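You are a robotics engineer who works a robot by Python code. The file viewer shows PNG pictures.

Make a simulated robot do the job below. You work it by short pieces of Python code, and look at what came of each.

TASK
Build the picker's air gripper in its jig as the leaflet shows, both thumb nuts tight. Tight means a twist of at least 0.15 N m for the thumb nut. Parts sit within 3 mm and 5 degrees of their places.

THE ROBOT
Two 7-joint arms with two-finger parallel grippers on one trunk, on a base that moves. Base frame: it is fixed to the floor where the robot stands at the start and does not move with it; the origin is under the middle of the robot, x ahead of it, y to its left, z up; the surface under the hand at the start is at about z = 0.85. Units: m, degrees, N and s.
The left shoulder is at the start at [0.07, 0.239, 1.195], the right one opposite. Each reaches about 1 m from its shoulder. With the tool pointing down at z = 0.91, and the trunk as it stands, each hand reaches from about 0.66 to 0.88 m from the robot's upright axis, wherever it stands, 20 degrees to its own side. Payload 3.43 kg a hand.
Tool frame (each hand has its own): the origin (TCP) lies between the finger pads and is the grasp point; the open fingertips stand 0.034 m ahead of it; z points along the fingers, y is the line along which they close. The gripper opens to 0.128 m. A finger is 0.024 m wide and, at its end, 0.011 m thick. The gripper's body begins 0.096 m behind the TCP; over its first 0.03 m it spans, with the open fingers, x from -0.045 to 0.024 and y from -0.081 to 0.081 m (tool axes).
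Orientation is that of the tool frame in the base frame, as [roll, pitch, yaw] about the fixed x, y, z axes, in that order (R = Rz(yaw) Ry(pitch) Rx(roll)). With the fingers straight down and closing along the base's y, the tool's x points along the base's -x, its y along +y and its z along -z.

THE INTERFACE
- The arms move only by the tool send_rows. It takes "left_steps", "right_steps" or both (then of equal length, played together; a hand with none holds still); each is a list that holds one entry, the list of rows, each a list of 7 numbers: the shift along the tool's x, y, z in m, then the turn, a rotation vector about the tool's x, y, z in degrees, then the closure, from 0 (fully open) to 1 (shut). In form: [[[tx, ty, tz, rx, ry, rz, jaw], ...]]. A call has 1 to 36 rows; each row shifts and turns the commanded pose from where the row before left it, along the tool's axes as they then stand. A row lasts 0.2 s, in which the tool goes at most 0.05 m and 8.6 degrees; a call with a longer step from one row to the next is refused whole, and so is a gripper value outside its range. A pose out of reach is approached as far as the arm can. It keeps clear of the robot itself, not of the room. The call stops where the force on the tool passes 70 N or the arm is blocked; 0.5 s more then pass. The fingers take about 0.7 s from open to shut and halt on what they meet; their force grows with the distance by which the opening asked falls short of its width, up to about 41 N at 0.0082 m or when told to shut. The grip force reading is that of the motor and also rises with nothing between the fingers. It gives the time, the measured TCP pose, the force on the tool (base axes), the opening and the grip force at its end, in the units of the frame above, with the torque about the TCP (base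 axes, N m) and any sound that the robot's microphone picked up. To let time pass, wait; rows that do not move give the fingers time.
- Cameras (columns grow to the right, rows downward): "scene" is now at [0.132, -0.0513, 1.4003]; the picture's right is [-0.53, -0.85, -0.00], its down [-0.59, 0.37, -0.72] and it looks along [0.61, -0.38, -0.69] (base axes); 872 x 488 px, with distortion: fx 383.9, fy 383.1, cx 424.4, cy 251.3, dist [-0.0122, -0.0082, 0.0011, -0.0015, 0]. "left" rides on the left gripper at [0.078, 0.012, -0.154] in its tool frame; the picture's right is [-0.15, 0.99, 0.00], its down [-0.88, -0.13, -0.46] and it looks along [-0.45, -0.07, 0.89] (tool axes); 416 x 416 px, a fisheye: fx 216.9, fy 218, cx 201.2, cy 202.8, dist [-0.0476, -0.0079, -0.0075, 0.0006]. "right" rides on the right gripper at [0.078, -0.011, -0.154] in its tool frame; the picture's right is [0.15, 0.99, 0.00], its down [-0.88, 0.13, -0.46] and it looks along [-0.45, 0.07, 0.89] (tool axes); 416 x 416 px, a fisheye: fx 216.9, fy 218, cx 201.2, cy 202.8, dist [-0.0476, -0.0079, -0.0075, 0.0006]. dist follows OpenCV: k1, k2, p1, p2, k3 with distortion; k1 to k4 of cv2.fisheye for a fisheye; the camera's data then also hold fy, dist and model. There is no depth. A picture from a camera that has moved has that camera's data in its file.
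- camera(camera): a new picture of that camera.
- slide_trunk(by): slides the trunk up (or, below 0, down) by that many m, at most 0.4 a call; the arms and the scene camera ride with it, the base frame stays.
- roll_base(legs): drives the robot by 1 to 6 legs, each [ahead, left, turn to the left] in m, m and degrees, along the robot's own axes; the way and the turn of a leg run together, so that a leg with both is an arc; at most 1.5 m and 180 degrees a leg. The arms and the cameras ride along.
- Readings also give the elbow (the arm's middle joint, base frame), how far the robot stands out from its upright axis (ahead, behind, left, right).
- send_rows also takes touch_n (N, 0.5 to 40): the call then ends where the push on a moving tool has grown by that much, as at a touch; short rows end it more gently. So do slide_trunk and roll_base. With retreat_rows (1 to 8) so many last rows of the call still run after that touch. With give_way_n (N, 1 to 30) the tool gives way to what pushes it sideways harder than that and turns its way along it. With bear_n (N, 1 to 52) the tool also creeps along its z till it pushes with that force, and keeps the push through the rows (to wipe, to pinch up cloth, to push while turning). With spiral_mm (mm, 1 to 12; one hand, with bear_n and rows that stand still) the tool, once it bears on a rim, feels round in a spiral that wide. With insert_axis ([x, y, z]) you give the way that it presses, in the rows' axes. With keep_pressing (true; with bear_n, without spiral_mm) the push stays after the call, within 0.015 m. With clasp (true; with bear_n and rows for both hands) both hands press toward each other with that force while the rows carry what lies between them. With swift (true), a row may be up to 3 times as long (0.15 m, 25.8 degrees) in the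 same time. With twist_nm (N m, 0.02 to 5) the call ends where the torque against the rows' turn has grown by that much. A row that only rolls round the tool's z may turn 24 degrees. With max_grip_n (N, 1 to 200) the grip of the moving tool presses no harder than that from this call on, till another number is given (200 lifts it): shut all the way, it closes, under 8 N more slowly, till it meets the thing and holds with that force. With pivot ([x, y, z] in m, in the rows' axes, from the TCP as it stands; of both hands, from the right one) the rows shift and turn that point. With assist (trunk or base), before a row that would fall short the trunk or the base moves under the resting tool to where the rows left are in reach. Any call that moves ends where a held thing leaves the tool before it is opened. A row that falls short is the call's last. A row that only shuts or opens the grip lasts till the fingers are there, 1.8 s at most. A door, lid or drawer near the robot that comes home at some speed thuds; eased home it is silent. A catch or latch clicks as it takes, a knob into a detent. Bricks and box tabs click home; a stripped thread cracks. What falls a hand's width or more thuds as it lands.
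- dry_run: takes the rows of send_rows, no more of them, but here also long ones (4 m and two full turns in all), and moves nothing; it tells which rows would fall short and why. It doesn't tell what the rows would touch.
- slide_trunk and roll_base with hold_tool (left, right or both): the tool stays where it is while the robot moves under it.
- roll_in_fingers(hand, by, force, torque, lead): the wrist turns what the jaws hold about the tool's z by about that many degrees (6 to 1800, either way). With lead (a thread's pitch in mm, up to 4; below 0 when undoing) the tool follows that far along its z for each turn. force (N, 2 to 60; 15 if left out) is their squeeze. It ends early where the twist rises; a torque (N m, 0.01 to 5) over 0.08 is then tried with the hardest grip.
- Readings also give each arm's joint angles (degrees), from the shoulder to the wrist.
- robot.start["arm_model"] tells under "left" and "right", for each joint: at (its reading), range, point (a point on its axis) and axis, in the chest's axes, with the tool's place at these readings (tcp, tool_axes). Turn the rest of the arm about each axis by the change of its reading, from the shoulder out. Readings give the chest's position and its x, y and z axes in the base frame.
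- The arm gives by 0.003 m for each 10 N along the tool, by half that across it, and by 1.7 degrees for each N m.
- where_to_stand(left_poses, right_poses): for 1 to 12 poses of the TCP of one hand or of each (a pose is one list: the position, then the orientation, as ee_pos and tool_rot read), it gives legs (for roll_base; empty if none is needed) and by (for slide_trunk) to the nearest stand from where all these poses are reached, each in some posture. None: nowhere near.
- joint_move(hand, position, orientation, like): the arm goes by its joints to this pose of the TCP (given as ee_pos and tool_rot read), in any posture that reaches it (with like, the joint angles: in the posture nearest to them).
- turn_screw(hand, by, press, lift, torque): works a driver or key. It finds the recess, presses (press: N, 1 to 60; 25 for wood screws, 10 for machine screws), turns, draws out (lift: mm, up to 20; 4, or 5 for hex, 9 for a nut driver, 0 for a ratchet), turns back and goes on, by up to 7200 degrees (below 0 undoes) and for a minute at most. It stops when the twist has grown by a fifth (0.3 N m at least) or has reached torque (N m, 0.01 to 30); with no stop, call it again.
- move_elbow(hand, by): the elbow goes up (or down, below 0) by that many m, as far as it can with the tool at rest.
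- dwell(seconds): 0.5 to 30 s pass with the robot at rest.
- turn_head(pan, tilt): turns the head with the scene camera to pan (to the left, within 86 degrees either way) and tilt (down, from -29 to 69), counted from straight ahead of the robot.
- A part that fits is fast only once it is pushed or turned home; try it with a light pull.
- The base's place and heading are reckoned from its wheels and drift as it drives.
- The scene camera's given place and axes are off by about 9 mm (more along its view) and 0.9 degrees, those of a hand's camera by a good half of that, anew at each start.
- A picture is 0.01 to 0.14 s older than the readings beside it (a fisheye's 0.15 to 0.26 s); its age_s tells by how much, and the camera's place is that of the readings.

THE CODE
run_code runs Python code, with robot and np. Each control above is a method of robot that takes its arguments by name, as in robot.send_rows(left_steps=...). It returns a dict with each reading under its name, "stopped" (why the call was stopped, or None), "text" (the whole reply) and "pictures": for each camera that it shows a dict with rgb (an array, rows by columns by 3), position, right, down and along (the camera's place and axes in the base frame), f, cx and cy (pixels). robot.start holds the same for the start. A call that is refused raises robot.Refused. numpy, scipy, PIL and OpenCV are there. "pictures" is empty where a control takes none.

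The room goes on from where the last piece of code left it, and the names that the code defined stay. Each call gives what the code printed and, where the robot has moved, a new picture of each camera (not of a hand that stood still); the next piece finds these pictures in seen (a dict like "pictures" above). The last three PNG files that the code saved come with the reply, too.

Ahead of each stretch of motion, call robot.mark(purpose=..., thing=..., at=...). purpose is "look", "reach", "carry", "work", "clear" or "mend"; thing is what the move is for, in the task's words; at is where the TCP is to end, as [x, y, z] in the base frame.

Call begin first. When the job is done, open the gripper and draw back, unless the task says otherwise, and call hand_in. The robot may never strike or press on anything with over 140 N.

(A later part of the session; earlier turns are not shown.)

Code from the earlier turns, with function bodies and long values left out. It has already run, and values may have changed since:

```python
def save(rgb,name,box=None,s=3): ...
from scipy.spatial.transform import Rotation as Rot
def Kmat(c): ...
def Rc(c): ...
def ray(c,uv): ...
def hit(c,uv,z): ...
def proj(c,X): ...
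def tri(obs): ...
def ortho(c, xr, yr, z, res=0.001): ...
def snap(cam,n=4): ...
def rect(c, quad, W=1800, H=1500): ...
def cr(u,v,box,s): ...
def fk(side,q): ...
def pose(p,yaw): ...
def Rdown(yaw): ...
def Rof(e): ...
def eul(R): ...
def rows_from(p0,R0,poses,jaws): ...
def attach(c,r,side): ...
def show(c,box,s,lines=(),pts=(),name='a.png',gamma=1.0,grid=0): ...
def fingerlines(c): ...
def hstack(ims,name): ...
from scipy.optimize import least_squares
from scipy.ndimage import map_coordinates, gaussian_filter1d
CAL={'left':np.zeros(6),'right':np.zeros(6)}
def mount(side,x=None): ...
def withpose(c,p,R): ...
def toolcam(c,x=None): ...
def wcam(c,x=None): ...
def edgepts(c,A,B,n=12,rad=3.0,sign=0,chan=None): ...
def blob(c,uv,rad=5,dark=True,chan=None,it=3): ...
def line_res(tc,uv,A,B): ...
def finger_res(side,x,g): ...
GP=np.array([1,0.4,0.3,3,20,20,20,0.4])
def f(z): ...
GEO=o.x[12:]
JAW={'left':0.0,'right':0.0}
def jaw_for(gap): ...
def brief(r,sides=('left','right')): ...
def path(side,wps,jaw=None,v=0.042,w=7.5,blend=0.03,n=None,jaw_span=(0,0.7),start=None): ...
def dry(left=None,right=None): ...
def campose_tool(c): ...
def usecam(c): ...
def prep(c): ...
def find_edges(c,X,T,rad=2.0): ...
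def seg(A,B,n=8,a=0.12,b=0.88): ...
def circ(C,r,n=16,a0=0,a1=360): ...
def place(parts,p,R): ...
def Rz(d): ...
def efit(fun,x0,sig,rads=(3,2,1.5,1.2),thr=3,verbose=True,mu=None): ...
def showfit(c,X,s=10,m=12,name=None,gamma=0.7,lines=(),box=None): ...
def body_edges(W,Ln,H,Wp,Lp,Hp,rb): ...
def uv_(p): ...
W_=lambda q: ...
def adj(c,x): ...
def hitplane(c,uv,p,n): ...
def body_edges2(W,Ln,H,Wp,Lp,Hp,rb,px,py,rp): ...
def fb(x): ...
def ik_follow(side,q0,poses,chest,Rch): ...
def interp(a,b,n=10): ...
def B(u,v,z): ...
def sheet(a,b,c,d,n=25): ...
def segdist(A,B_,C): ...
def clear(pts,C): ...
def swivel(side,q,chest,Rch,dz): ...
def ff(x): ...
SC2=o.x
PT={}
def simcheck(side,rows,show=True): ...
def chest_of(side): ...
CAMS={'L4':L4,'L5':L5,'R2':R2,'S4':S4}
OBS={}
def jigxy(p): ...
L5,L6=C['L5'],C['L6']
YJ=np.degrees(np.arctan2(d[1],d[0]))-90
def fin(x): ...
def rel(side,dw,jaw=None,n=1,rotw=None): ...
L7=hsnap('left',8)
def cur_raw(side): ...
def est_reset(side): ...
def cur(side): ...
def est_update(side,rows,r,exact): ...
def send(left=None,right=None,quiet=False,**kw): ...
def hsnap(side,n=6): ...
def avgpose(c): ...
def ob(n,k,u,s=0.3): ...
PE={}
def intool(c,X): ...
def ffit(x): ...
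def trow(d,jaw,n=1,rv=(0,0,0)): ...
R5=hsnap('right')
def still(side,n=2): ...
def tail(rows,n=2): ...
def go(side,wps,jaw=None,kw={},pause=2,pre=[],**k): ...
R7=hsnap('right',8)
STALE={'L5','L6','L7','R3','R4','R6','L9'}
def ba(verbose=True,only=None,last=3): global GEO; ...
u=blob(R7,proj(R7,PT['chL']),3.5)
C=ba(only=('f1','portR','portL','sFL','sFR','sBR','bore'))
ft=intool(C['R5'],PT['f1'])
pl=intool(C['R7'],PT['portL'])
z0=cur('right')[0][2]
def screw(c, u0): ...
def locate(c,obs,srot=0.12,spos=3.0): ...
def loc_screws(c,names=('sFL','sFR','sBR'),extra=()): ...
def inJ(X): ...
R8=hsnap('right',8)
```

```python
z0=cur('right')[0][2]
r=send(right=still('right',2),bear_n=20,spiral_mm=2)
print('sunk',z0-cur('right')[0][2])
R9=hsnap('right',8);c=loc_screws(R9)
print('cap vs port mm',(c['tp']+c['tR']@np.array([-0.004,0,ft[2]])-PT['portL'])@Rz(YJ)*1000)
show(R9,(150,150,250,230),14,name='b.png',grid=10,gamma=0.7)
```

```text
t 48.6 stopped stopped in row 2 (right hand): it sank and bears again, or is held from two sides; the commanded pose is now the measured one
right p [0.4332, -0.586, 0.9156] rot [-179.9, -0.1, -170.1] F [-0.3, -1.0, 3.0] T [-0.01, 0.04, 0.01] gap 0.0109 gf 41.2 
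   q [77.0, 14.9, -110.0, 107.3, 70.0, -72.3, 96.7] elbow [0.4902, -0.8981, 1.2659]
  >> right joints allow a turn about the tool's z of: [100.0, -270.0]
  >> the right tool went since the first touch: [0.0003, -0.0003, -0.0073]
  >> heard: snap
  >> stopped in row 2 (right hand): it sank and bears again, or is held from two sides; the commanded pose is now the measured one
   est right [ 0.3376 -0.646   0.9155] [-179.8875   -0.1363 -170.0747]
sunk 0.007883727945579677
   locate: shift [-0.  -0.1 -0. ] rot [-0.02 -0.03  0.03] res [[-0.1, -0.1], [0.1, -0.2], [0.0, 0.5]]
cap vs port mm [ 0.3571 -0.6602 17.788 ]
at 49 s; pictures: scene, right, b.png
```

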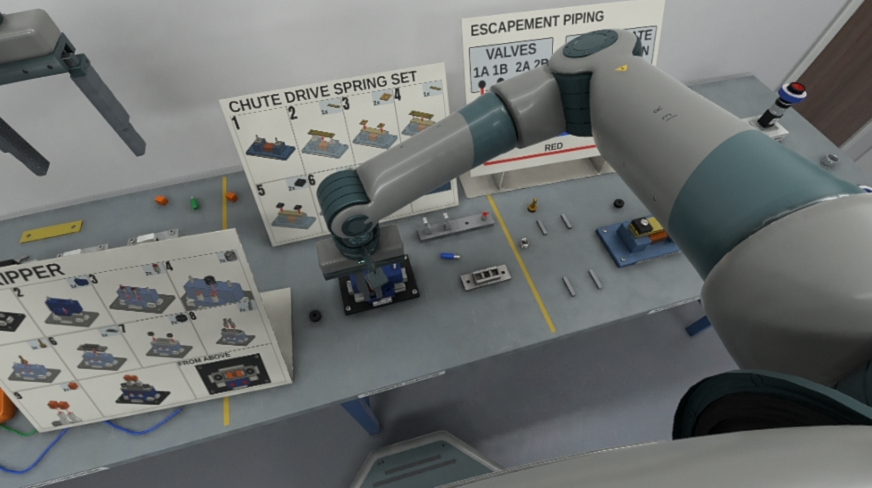

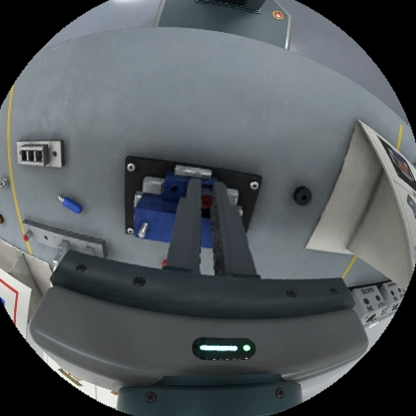

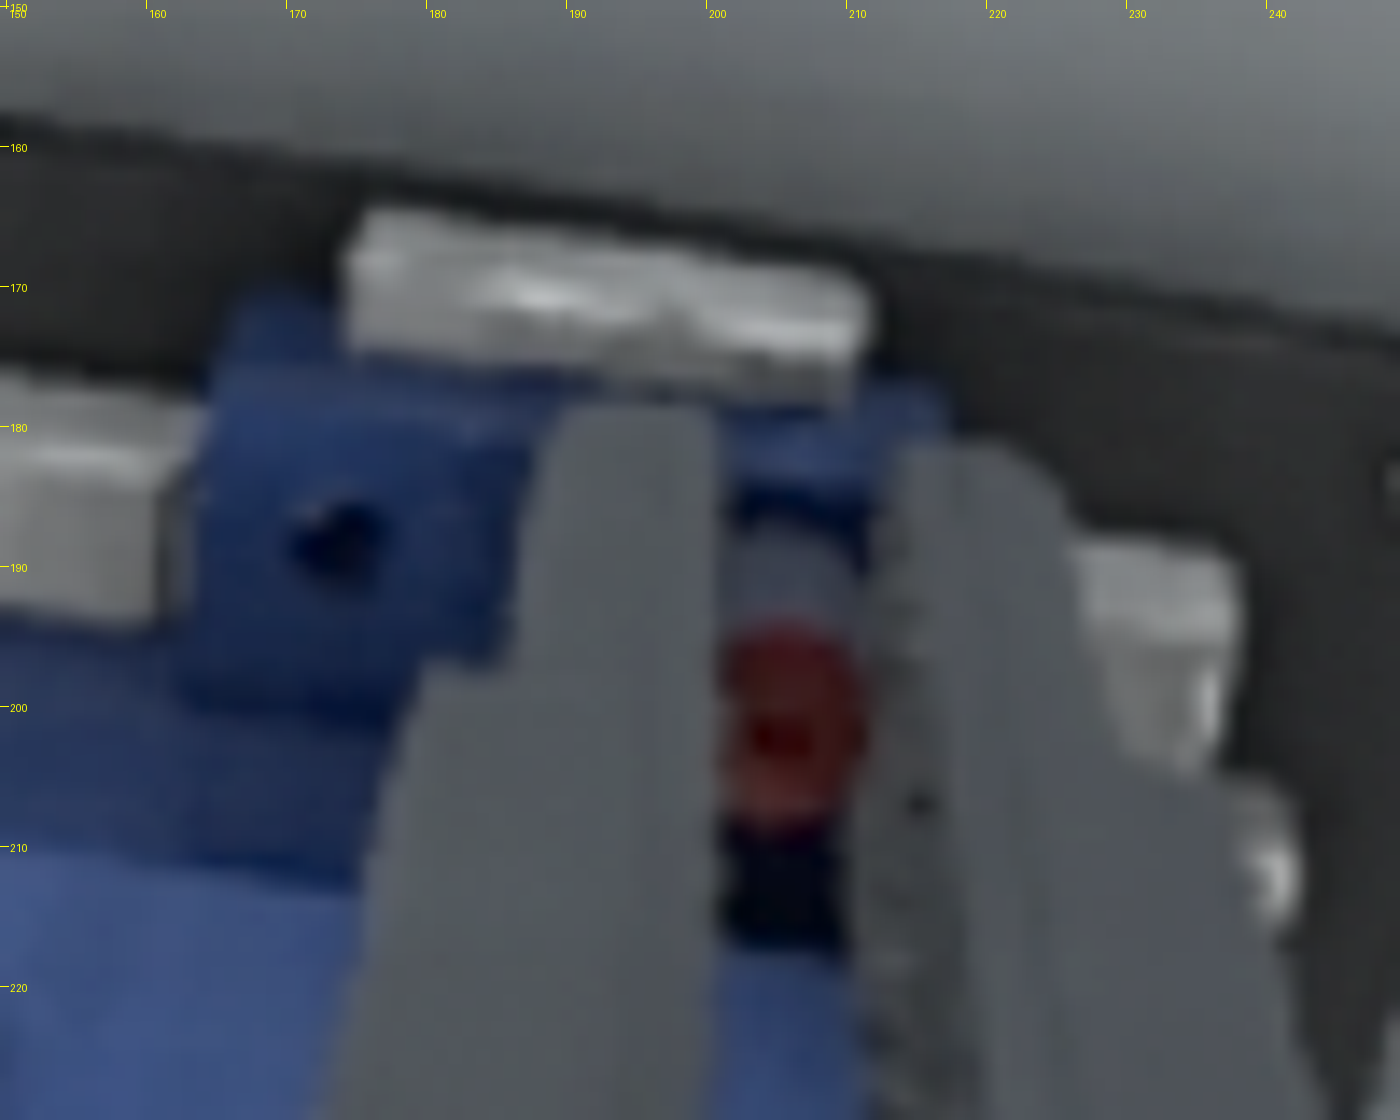

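```python
p,R=cur('right');Rj=Rdown(YJ)
g2=PT['f2']-Rj@np.array([-0.0035,0,0.0195])
robot.mark(purpose='reach',thing='second air fitting',at=[float(x) for x in g2])
j=jaw_for(0.022);JAW['right']=j
r=go('right',[(p+[0,0,0.065],R),(g2+[0,0,0.075],Rj),(g2,Rj)],pre=[[0,0,0,0,0,0,j]],blend=0.03,v=0.04)
R10=hsnap('right');show(R10,(160,150,250,230),14,name='a.png',grid=10,gamma=0.7)
c=locate(R10,[(PT[n],blob(R10,proj(R10,PT[n]),6.5),0.3) for n in('chL','chR')]+[(PT['f2'],blob(R10,proj(R10,PT['f2']),3.5,True,(1,0,0)),0.5)])
print(intool(c,PT['f2']))
```

```text
t 52.8 stopped None
right p [0.5999, -0.8378, 0.8987] rot [-180.0, 0.3, -170.1] F [-0.2, 0.1, -0.4] T [-0.01, -0.02, 0.02] gap 0.0219 gf 0.0 
   q [78.9, 42.0, -110.5, 94.0, 78.2, -62.7, 55.2] elbow [0.4362, -1.0942, 1.2941]
  >> right joints allow a turn about the tool's z of: [120.0, -220.0]
   reading-expected mm [ 1.4 -1.   0.1] deg [-0.01 -0.29  0.03]
   est right [ 0.4628 -0.92    0.898 ] [-179.9956    0.1452 -170.1088]
   locate: shift [ 1.  -0.4 -0.9] rot [0.01 0.   0.01] res [[0.2, -0.0], [-0.1, 0.1], [0.0, -0.2]]
[-0.0017  0.0009  0.0186]
at 53 s; pictures: scene, right, a.png
```

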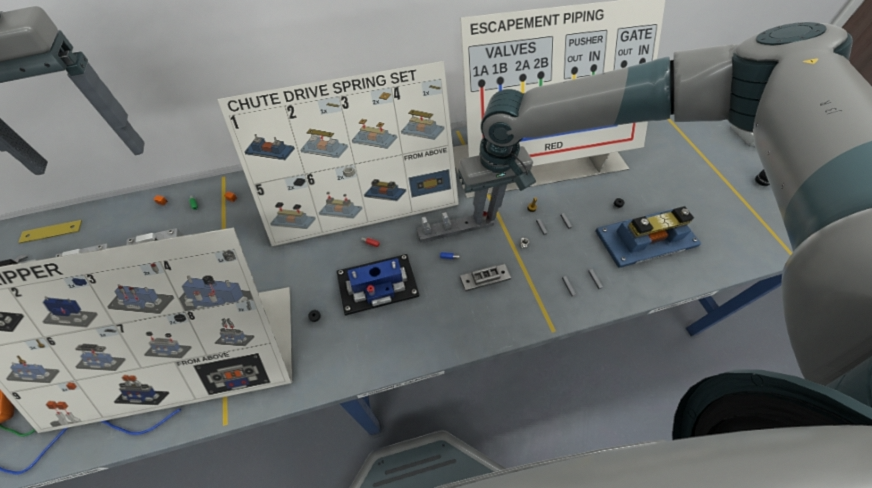

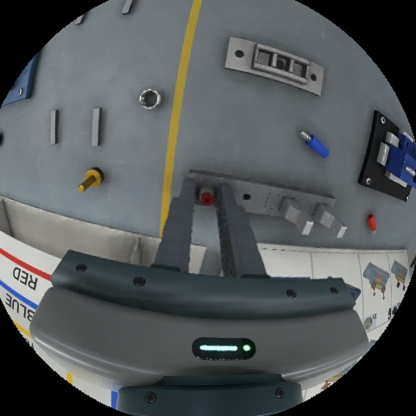

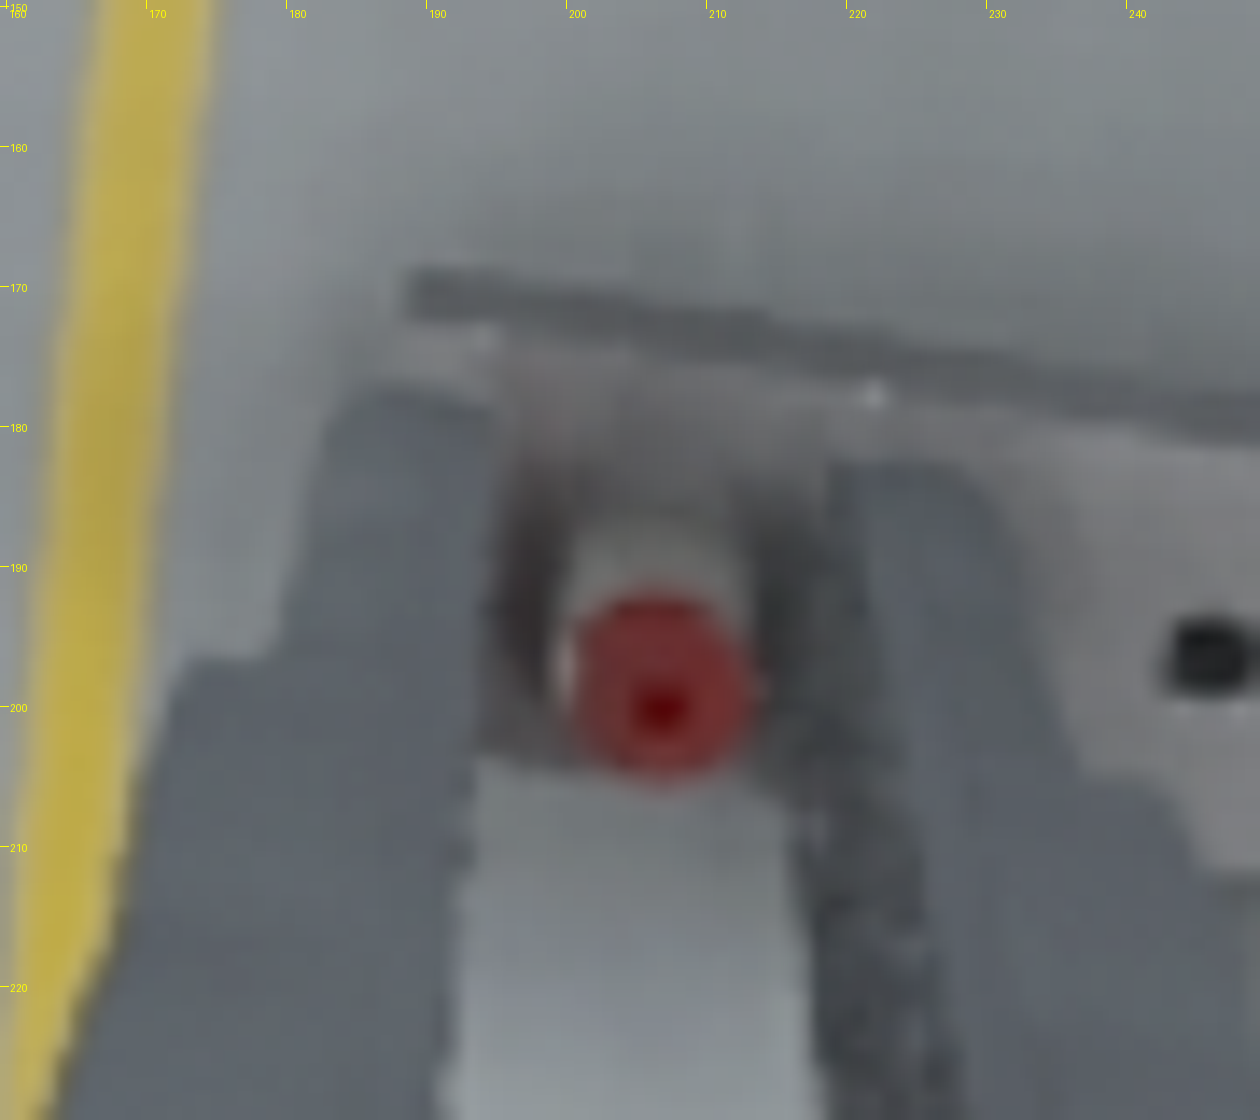

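```python
R10c=c
r=send(right=trow([0.0018,0.0011,0],JAW['right'])+trow([0,0,0],1.0))
R11=hsnap('right');f2t=hit(toolcam(R11),blob(R11,(205.4,202),3,True,(1,0,0)),0.0186);print(f2t);f2t[1]=0.0001
robot.mark(purpose='carry',thing='second air fitting',at=[float(x) for x in PT['portR']+[0,0,0.037]])
p,R=cur('right')
hov=PT['portR']+[0,0,0.018+0.014]-Rj@f2t
r=go('right',[(p+[0,0,0.07],R),(hov+[0,0,0.042],Rj),(hov,Rj)],blend=0.025,v=0.038,pause=3)
R12=hsnap('right',8)
c=loc_screws(R12);print('cap vs port mm',(c['tp']+c['tR']@f2t-PT['portR'])@Rz(YJ)*1000)
hstack([show(R11,(170,160,240,230),12,name=None,grid=10,gamma=0.7),show(R12,(170,160,240,230),12,name=None,grid=10,gamma=0.7,pts=[proj(c,PT['portR'])])],'a.png')
```

```text
t 53.4 stopped None
right p [0.5977, -0.8346, 0.8989] rot [-180.0, 0.3, -170.1] F [1.9, -0.6, -0.4] T [-0.02, -0.05, -0.01] gap 0.011 gf 41.2 
   q [78.9, 42.1, -110.5, 94.5, 77.9, -62.8, 55.8] elbow [0.4362, -1.0942, 1.2941]
  >> right joints allow a turn about the tool's z of: [120.0, -230.0]
   reading-expected mm [0.8 1.3 0.5] deg [-0.03 -0.09  0.06]
   est right [ 0.4613 -0.9184  0.8981] [-179.9845    0.1748 -170.0895]
[-0.0001 -0.0016  0.0186]
t 56.7 stopped None
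right p [0.4405, -0.614, 0.931] rot [179.7, 0.1, -170.2] F [-0.1, -0.4, 0.0] T [0.0, 0.05, -0.02] gap 0.011 gf 41.1 
   q [78.1, 19.2, -109.5, 110.7, 69.9, -72.5, 95.4] elbow [0.4875, -0.9334, 1.2782]
  >> right joints allow a turn about the tool's z of: [100.0, -270.0]
   reading-expected mm [-0.3  0.9  0.8] deg [ 0.29 -0.09 -0.01]
   est right [ 0.3415 -0.6753  0.9302] [ 179.9263    0.0228 -170.1248]
   locate: shift [-0.3  0.7 -0.6] rot [ 0.04  0.05 -0.02] res [[0.1, 0.2], [-0.3, 0.1], [0.1, -2.1]]
cap vs port mm [-0.3914  1.0088 31.6035]
at 57 s; pictures: scene, right, a.png
```

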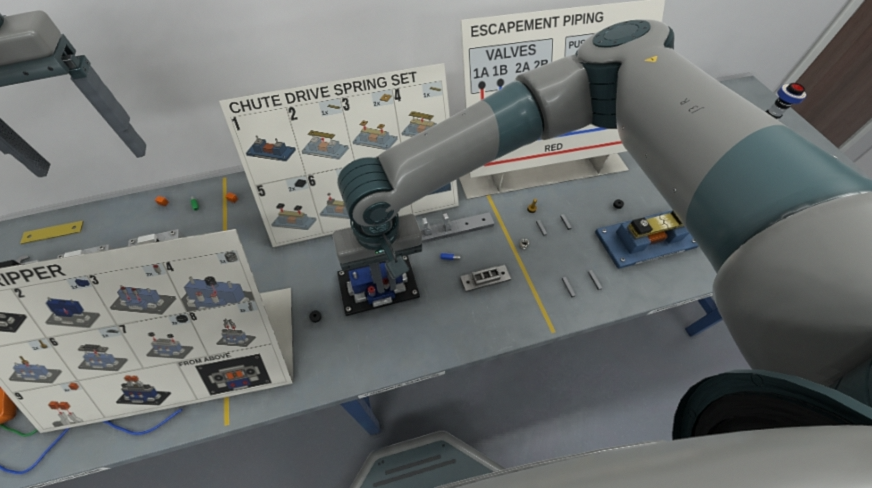

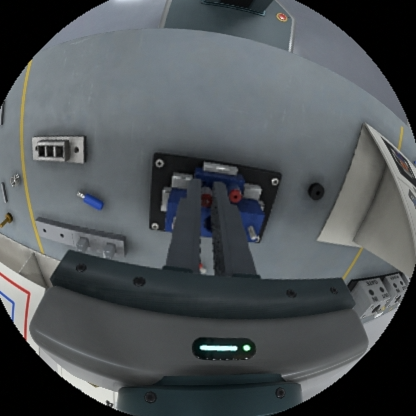

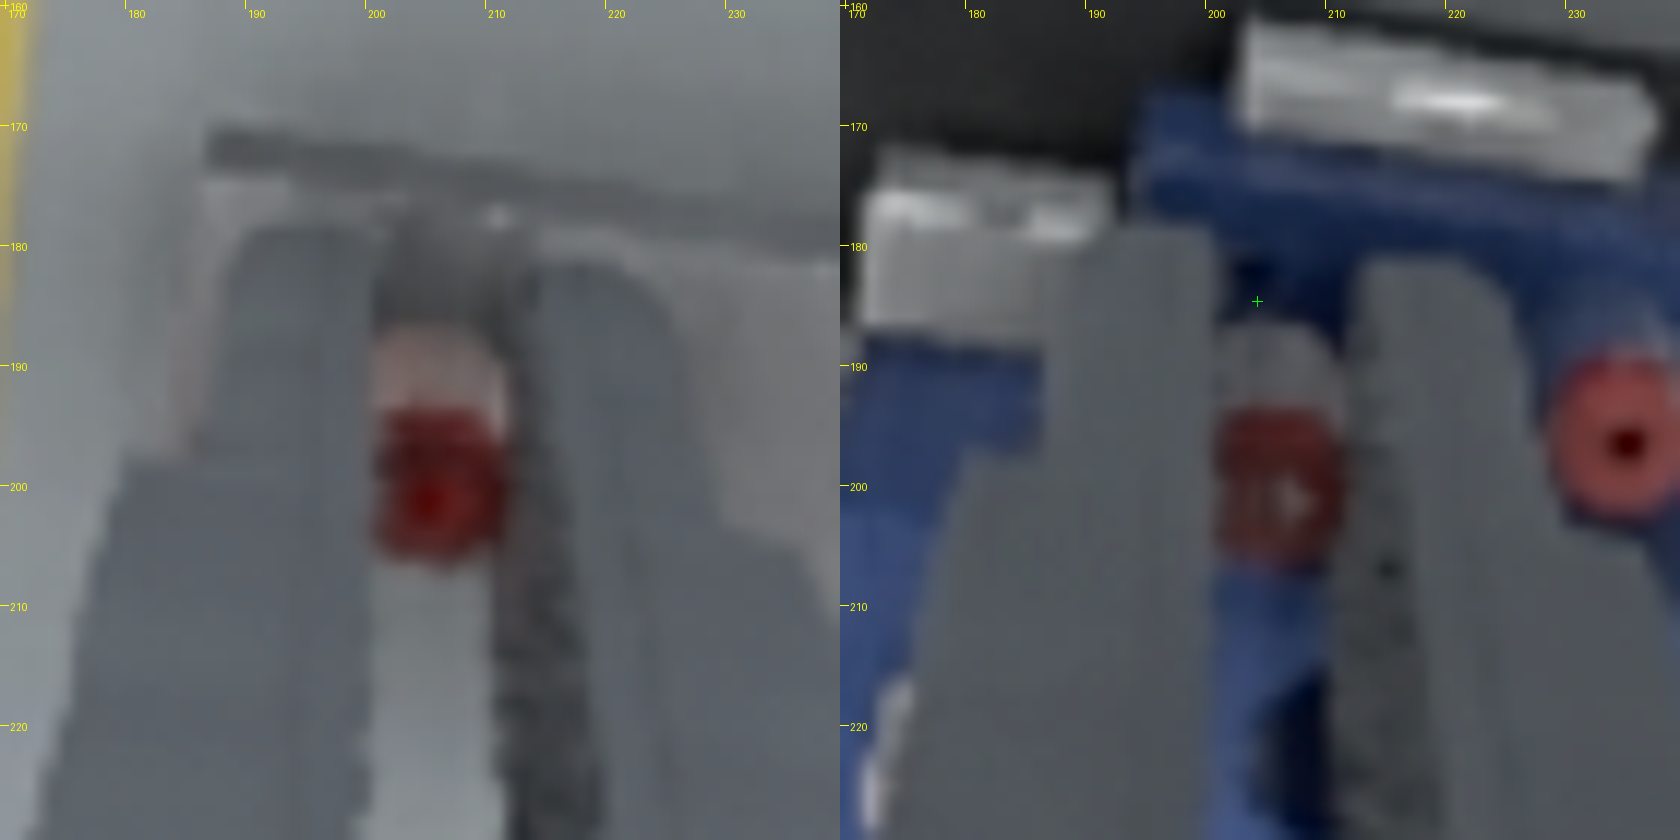

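```python
f2t=hit(toolcam(R11),(205.3,201.3),0.0186);print(f2t)
c=loc_screws(R12,('sFL','sFR'),extra=[(PT['portL']+[0,0,0.018],(235.1,196.6),0.4)])
d=intool(c,PT['portR'])-f2t;print('port - cap in tool',d)
robot.mark(purpose='work',thing='second air fitting',at=[float(x) for x in PT['portR']+[0,0,0.037]])
z0=cur('right')[0][2]
r=send(right=trow([d[0],d[1],0.001],1.0,1)+trow([0,0,0.003],1.0,2))
r=send(right=still('right',2),bear_n=20,spiral_mm=2)
print('sunk',z0-cur('right')[0][2])
R13=hsnap('right',8);c=loc_screws(R13,('sFL','sFR'))
print('cap vs port mm',(c['tp']+c['tR']@f2t-PT['portR'])@Rz(YJ)*1000)
show(R13,(165,150,265,230),14,name='b.png',grid=10,gamma=0.7)
```

```text
[-0.0032  0.0002  0.0186]
   locate: shift [-0.6  0.7  0.2] rot [-0.   -0.01 -0.01] res [[-0.0, 0.1], [-0.0, 0.0], [0.1, -0.5]]
port - cap in tool [ 0.0026 -0.001   0.0324]
t 57.8 stopped None
right p [0.4396, -0.6155, 0.9266] rot [179.7, 0.1, -170.2] F [0.1, 0.1, -0.1] T [0.04, 0.0, 0.0] gap 0.011 gf 41.3 
   q [77.6, 19.3, -109.7, 110.8, 69.3, -72.4, 95.6] elbow [0.4876, -0.9342, 1.2764]
  >> right joints allow a turn about the tool's z of: [100.0, -280.0]
   reading-expected mm [0.4 0.3 0.2] deg [ 0.19 -0.08 -0.04]
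   est right [ 0.339  -0.6762  0.9263] [ 179.8776    0.0437 -170.1345]
t 60.0 stopped stopped in row 2 (right hand): it sank and bears again, or is held from two sides; the commanded pose is now the measured one
right p [0.4386, -0.6149, 0.9184] rot [-179.7, 0.3, -169.9] F [-1.0, -1.4, 2.5] T [0.02, -0.01, 0.04] gap 0.011 gf 41.1 
   q [76.7, 18.8, -109.9, 109.7, 68.7, -72.5, 95.1] elbow [0.486, -0.9295, 1.2697]
  >> right joints allow a turn about the tool's z of: [100.0, -280.0]
  >> the right tool went since the first touch: [0.0004, 0.0001, 0.0002]
  >> heard: snap
  >> stopped in row 2 (right hand): it sank and bears again, or is held from two sides; the commanded pose is now the measured one
   est right [ 0.3384 -0.6755  0.9179] [-179.7388    0.2021 -169.9311]
sunk 0.012285113360324784
   locate: shift [ 0.1 -0.7 -1.1] rot [-0.01 -0.    0.01] res [[-0.0, -0.0], [0.0, 0.0]]
cap vs port mm [ 0.2099 -0.6385 18.8001]
at 60 s; pictures: scene, right, b.png
```

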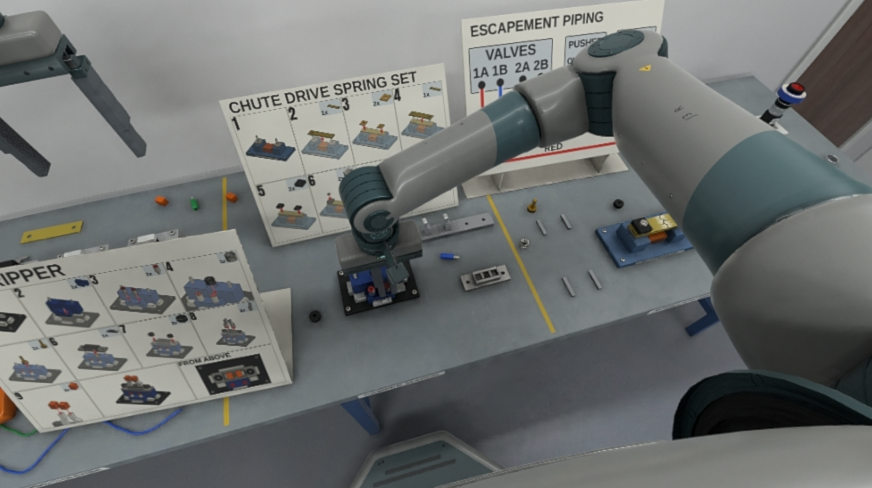

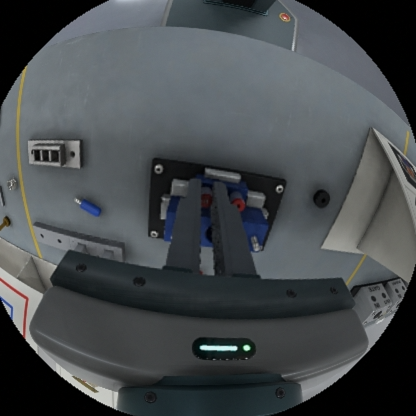

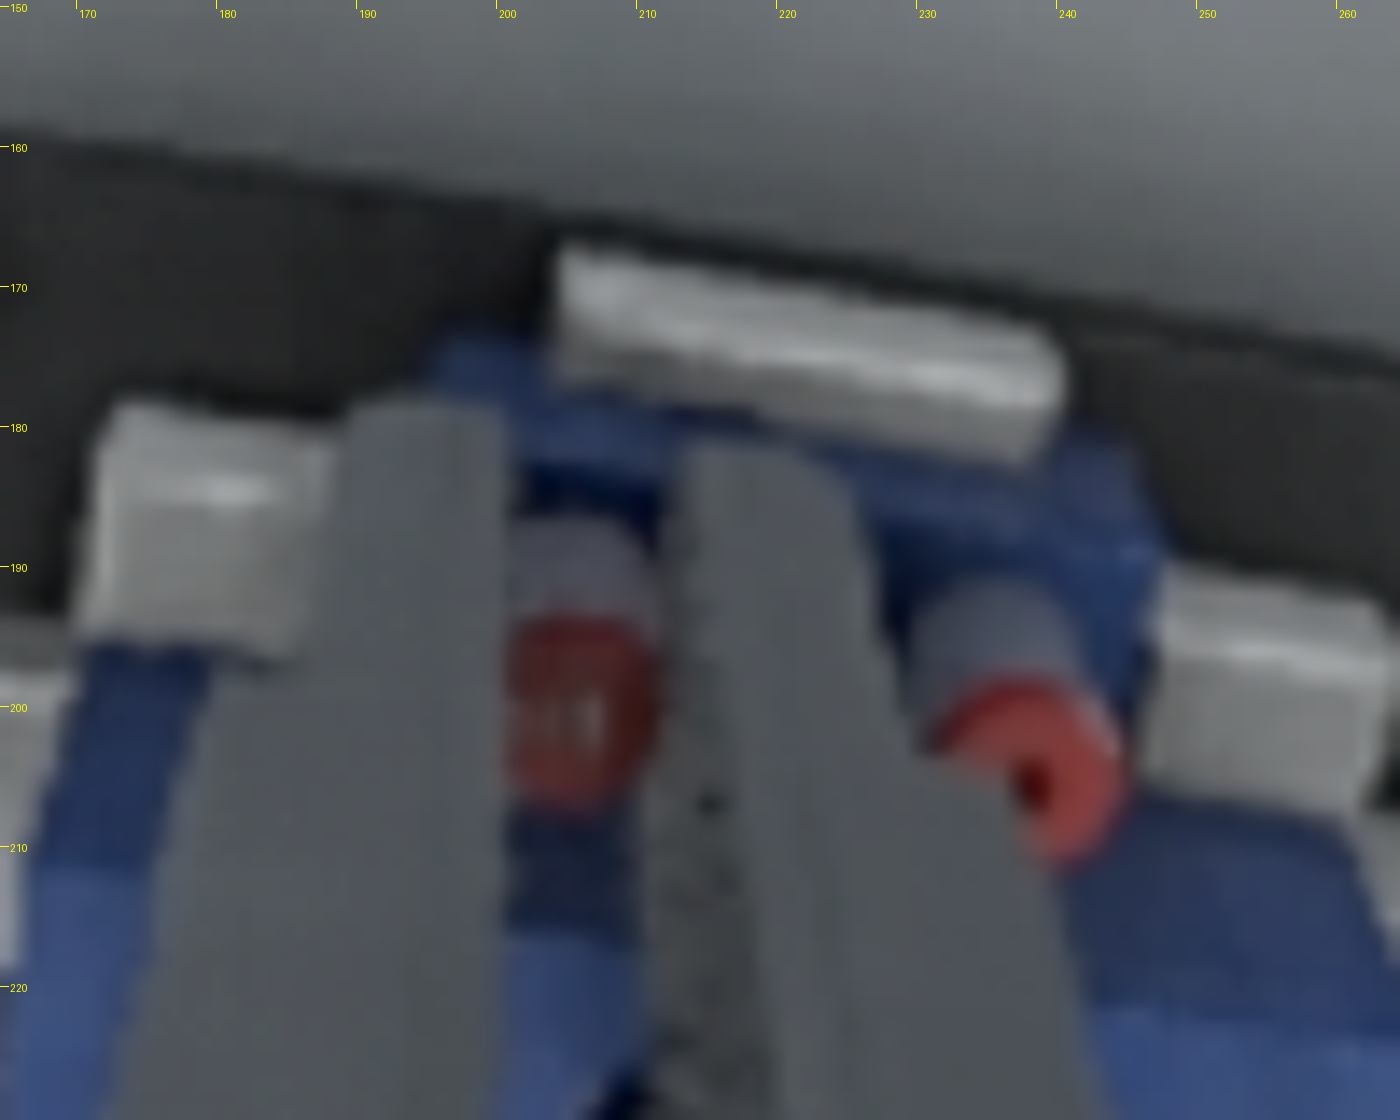

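```python
def crop(c,X,h=18,s=12,**k):
    u=proj(c,X);box=(int(u[0]-h),int(u[1]-h),int(u[0]+h),int(u[1]+h));return show(c,box,s,name=None,grid=5,**k)
C=ba(False)
sp=B(0.3855,-0.985,0.856)
hstack([crop(c,sp) for c in(C['R3'],C['R5'],R10c,C['S4'])],'a.png')
hstack([crop(c,sp) for c in(C['L5'],C['L7'],loc_screws(R12,('sFL','sFR')),C['R7'])],'b.png')
pi=B(0.4705,-1.041,0.866)
hstack([crop(c,pi) for c in(C['R3'],C['R5'],R10c,C['S4'])],'c.png')
```

```text
locate: shift [-0.5  0.6  0.3] rot [ 0.01  0.   -0.01] res [[0.0, 0.0], [0.0, -0.0]]
at 60 s; pictures: a.png, b.png, c.png
```

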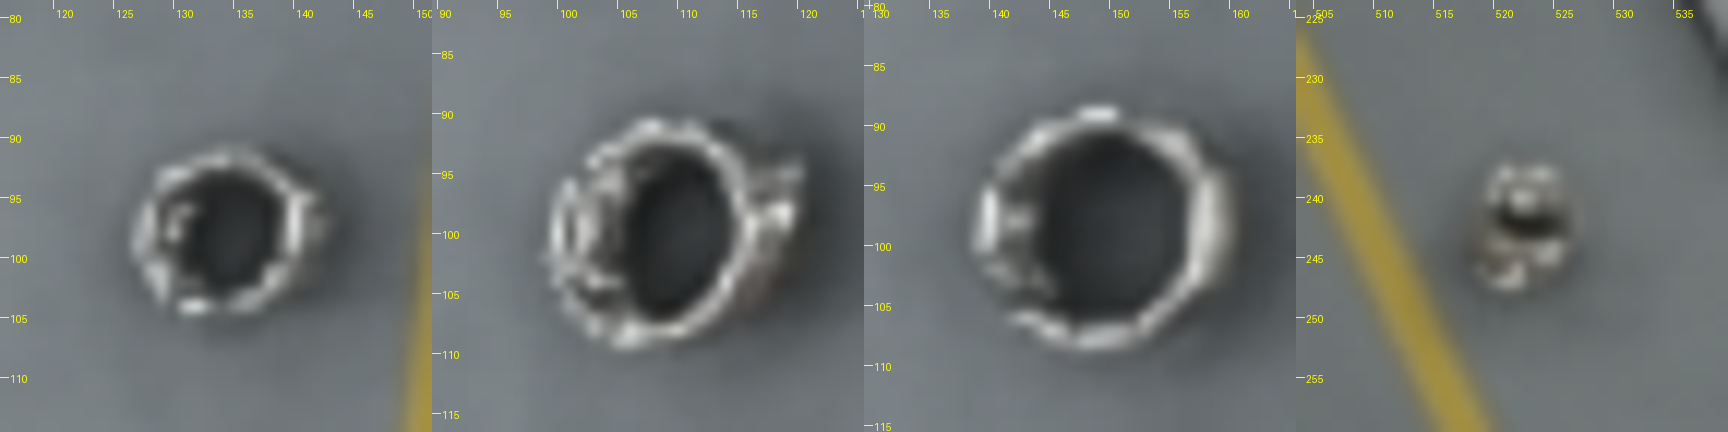

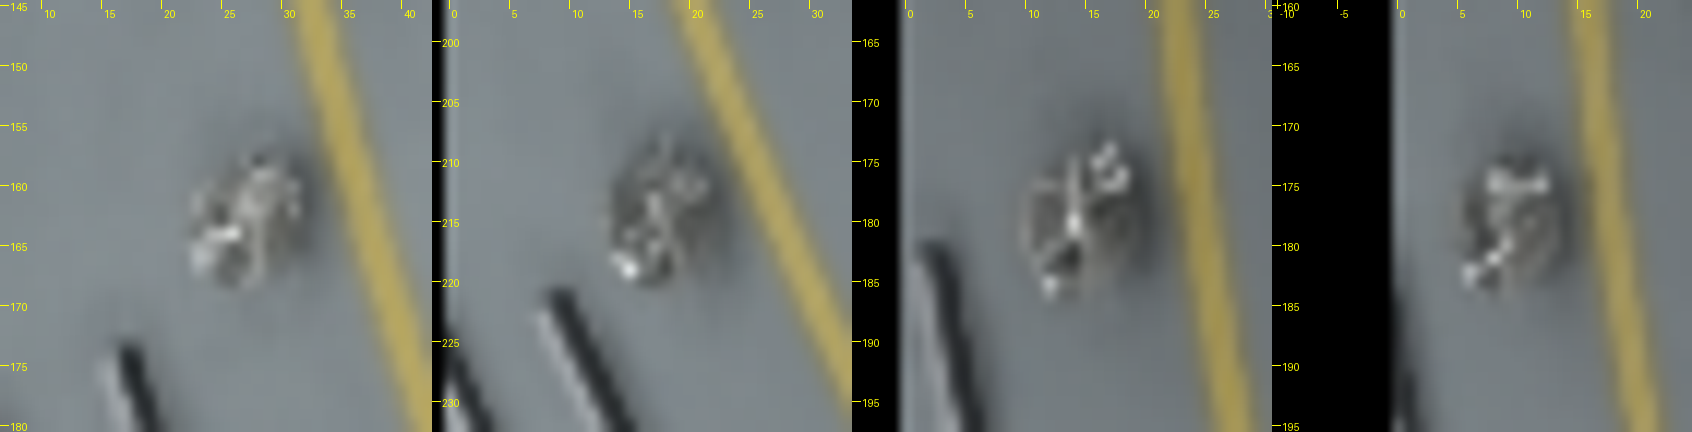

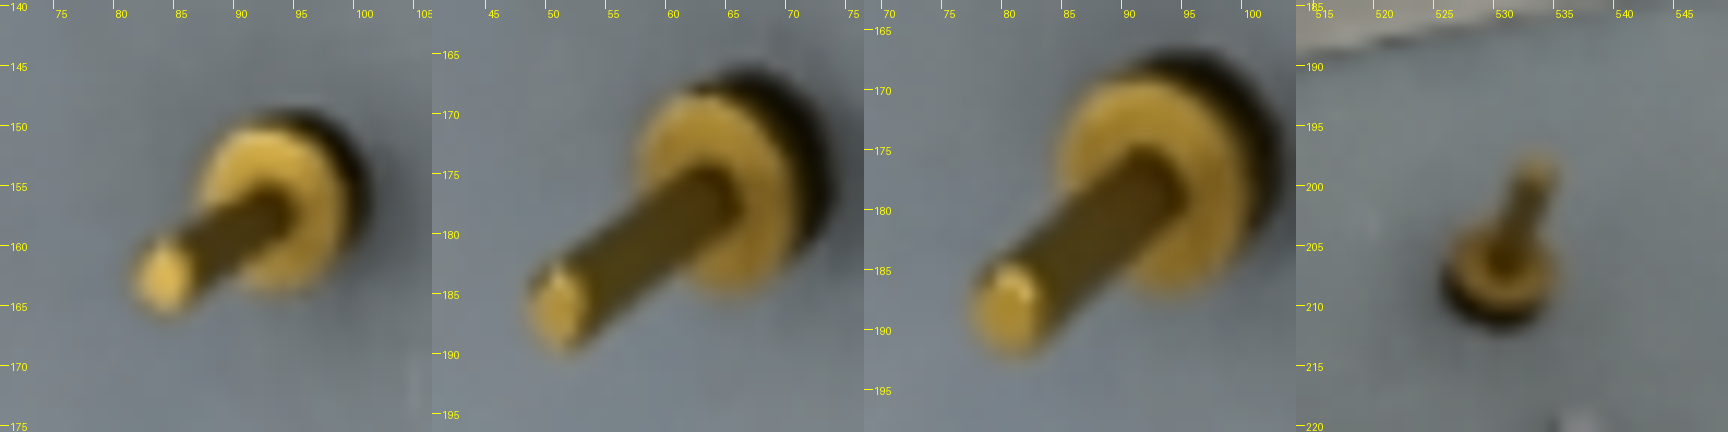

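```python
X,e=tri([(C['R3'],(133.8,98)),(C['R5'],(107.8,99.8)),(R10c,(148.9,98.4)),(C['S4'],(523.1,240.7)),(C['L7'],(15.5,215)),(C['R7'],(7.5,179))]);print('spring top',uv_(X),e);PT['spring']=X
print('dia',np.linalg.norm(hit(R10c,(149,88.2),X[2])-hit(R10c,(149,108.6),X[2])))
X,e=tri([(C['R3'],(84.3,162.6)),(C['R5'],(51,186.3)),(R10c,(80.6,188.4)),(C['S4'],(533.5,198.8))]);print('rod top',uv_(X),e);PT['ptop']=X
X2,e=tri([(C['R3'],(92.9,157)),(C['R5'],(64,176.8)),(R10c,(92.6,177.8)),(C['S4'],(530.6,206.4))]);print('head top',uv_(X2),e)
def cyl(C0,r,z0,z1): return [list(circ([C0[0],C0[1],z],r,25,0,359.9)[0]) for z in(z0,z1)]
for zt in(0.8485,):
    L=cyl(PT['spring'],0.009,zt,PT['spring'][2])
    hstack([crop(c,sp,lines=L) for c in(C['R5'],C['S4'],C['L7'],C['R7'])],'a.png')
    L=cyl(X,0.0098,zt,X2[2])+cyl(X,0.0038,X2[2],X[2])
    hstack([crop(c,pi,lines=L) for c in(C['R3'],C['R5'],R10c,C['S4'])],'c.png')
```

```text
spring top [ 0.3854 -0.9848  0.8584] [array([ 0.1, -0.4]), array([-0.1, -0.1]), array([-0.4, -0.2]), array([-0. ,  0.7]), array([0.5, 0.7]), array([-0.4,  0.5])]
dia 0.01916806237763665
rod top [ 0.4709 -1.0403  0.8838] [array([ 0.1, -0.2]), array([0.1, 0. ]), array([-0.1,  0.2]), array([ 0.1, -0.1])]
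head top [ 0.4712 -1.0405  0.8562] [array([ 0.4, -0.2]), array([-0.,  0.]), array([-0.3,  0.4]), array([0.2, 0. ])]
at 60 s; pictures: a.png, c.png
```

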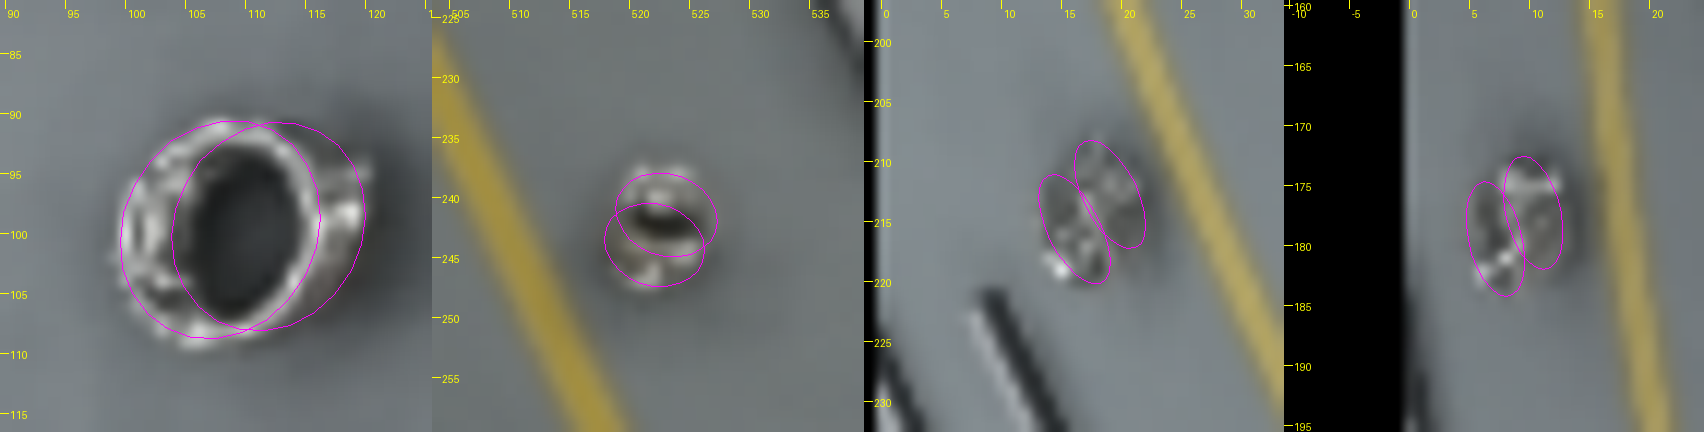

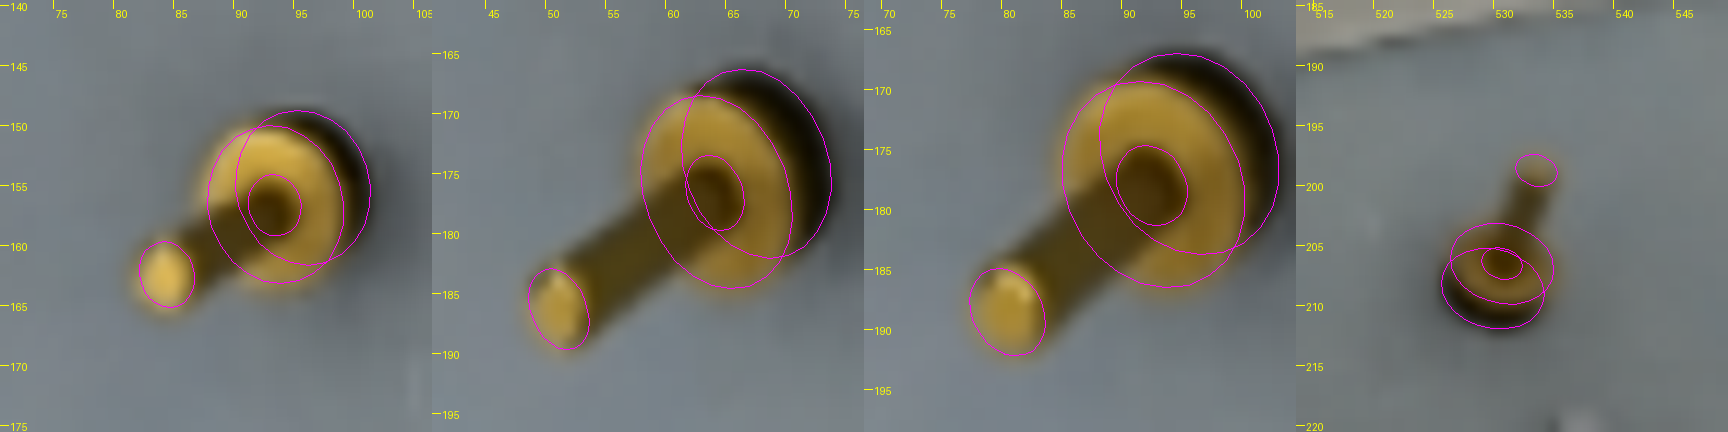

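```python
ZT=0.8485
p,R=cur('right')
g=np.array([*PT['spring'][:2],ZT+0.005+0.034])
robot.mark(purpose='reach',thing='spring',at=[float(x) for x in g])
j=jaw_for(0.018);JAW['right']=j
r=go('right',[(p+[0,0,0.06],R),(g+[0,0,0.07],Rj),(g,Rj)],pre=[[0,0,0,0,0,0,j]],jaw=jaw_for(0.032),jaw_span=(0.3,0.7),blend=0.03,v=0.042,pause=3)
R14=hsnap('right')
def redblob(c,u,rad=7): return blob(c,u,rad,False,(1,-.5,-.5))
print([ (n,proj(R14,PT[n])) for n in('chL','chR','ptop','spring')])
show(R14,(130,150,280,310),9,name='a.png',grid=10,gamma=0.8,pts=[PT['spring'],PT['ptop']])
```

```text
t 63.8 stopped None
right p [0.532, -0.9138, 0.885] rot [179.9, 0.2, -170.0] F [-0.1, -0.2, -0.1] T [-0.01, 0.01, 0.01] gap 0.032 gf 0.1 
   q [77.9, 53.5, -115.0, 105.2, 71.4, -58.9, 57.3] elbow [0.3884, -1.1659, 1.3042]
  >> right joints allow a turn about the tool's z of: [120.0, -230.0]
   reading-expected mm [-0.6 -0.6 -2.7] deg [ 0.1  -0.14  0.15]
   est right [ 0.3851 -0.9851  0.8862] [ 179.9516    0.0678 -170.0476]
[('chL', array([348.3085, 167.7811])), ('chR', array([291.9732, 151.1162])), ('ptop', array([139.3758, 270.0728])), ('spring', array([205.8016, 193.9976]))]
at 64 s; pictures: scene, right, a.png
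```

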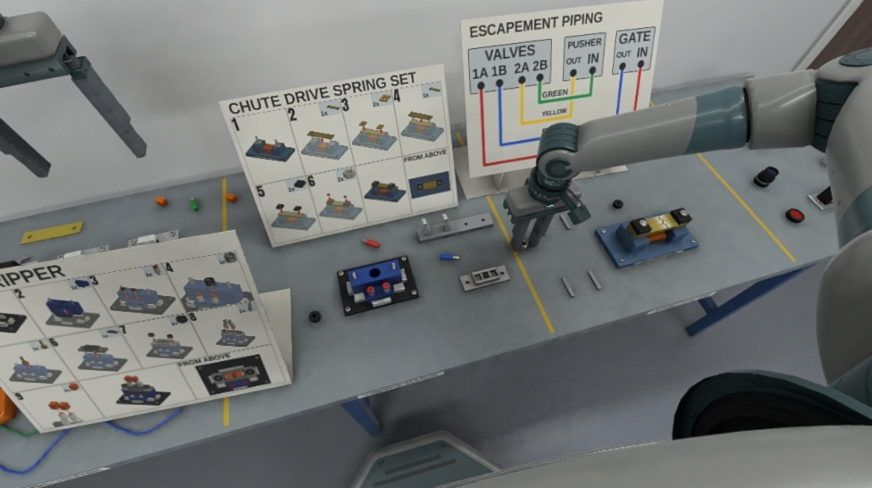

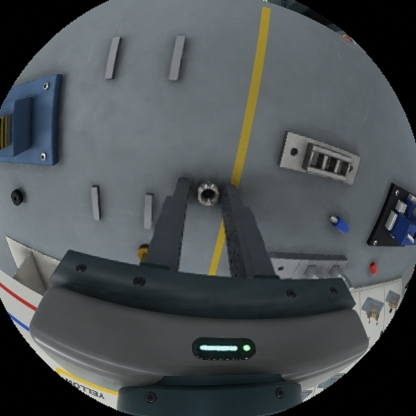

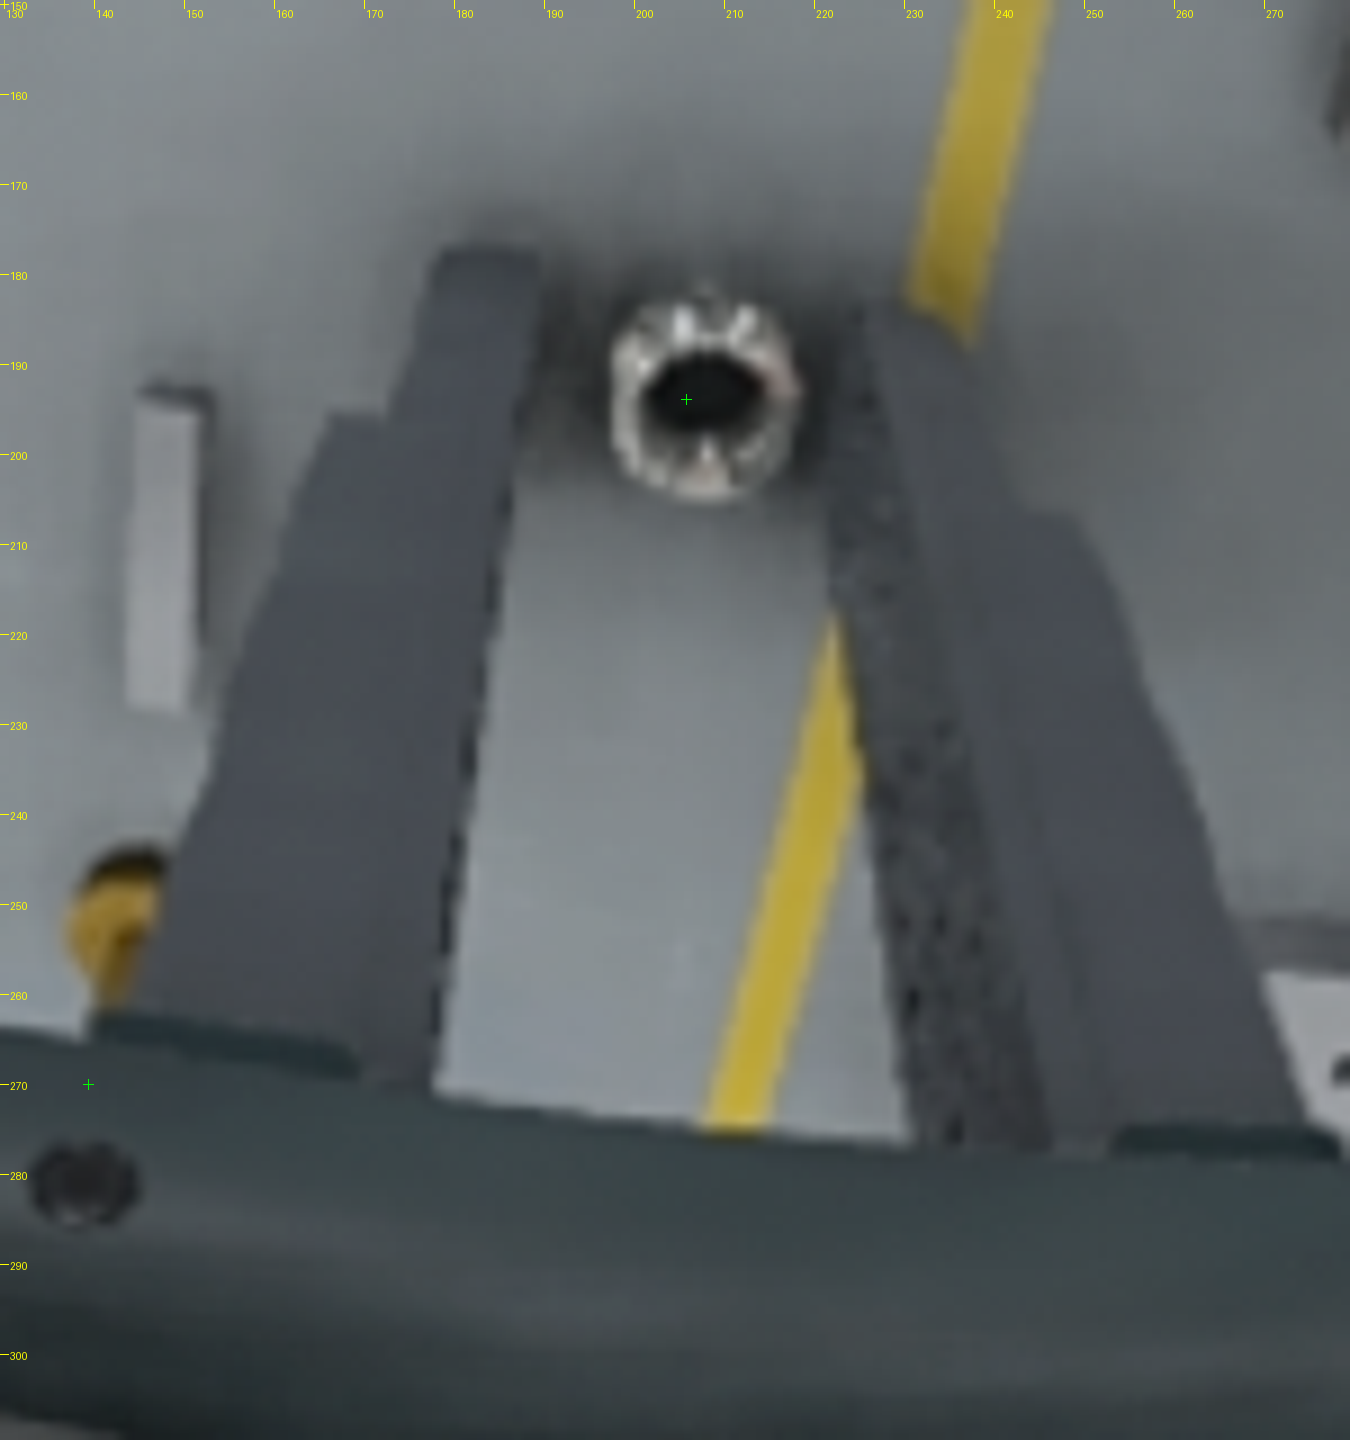

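```python
ob_=[(PT['chR'],blob(R14,proj(R14,PT['chR'])+[1.5,0],6),0.3),(PT['spring'],(207.6,195.6),0.6),(B(0.4711,-1.0404,0.8562),(144,253.5),1.0),(PT['sBR'],blob(R14,proj(R14,PT['sBR']),4,False),0.6),(PT['sFR'],blob(R14,proj(R14,PT['sFR']),4,False),0.6)]
c=locate(R14,ob_);print('tool z',c['tp'][2],'spring top in tool',intool(c,PT['spring']))
zs=intool(c,np.r_[PT['spring'][:2],ZT])[2];print('table in tool',zs)
tc=toolcam(R14)
def fs(x): return [(tc,*place([circ([0,0,zs-x[3]],x[2],10,90,270),circ([0,0,zs],x[2],6,-50,50)],np.array([x[0],x[1],0]),np.eye(3)))]
xs=efit(fs,[-0.0005,0.0017,0.0093,0.011],[.002,.002,.001,.002],rads=(1.5,1.2))
showfit(tc,fs(xs)[0][1],20,name='a.png')
```

```text
locate: shift [ 0.3 -1.2 -1.5] rot [ 0.01 -0.   -0.  ] res [[0.0, 0.1], [-0.4, -1.1], [1.3, 0.8], [0.1, -0.1], [-0.0, 0.2]]
tool z 0.8846796151296201 spring top in tool [0.0001 0.0015 0.0262]
table in tool 0.036181003050070236
x [-0.0013  0.0022  0.0094  0.0101] 
sd [0.0003 0.0002 0.0002 0.0011] rms px 0.29 n 15 / 16
at 64 s; pictures: a.png
```

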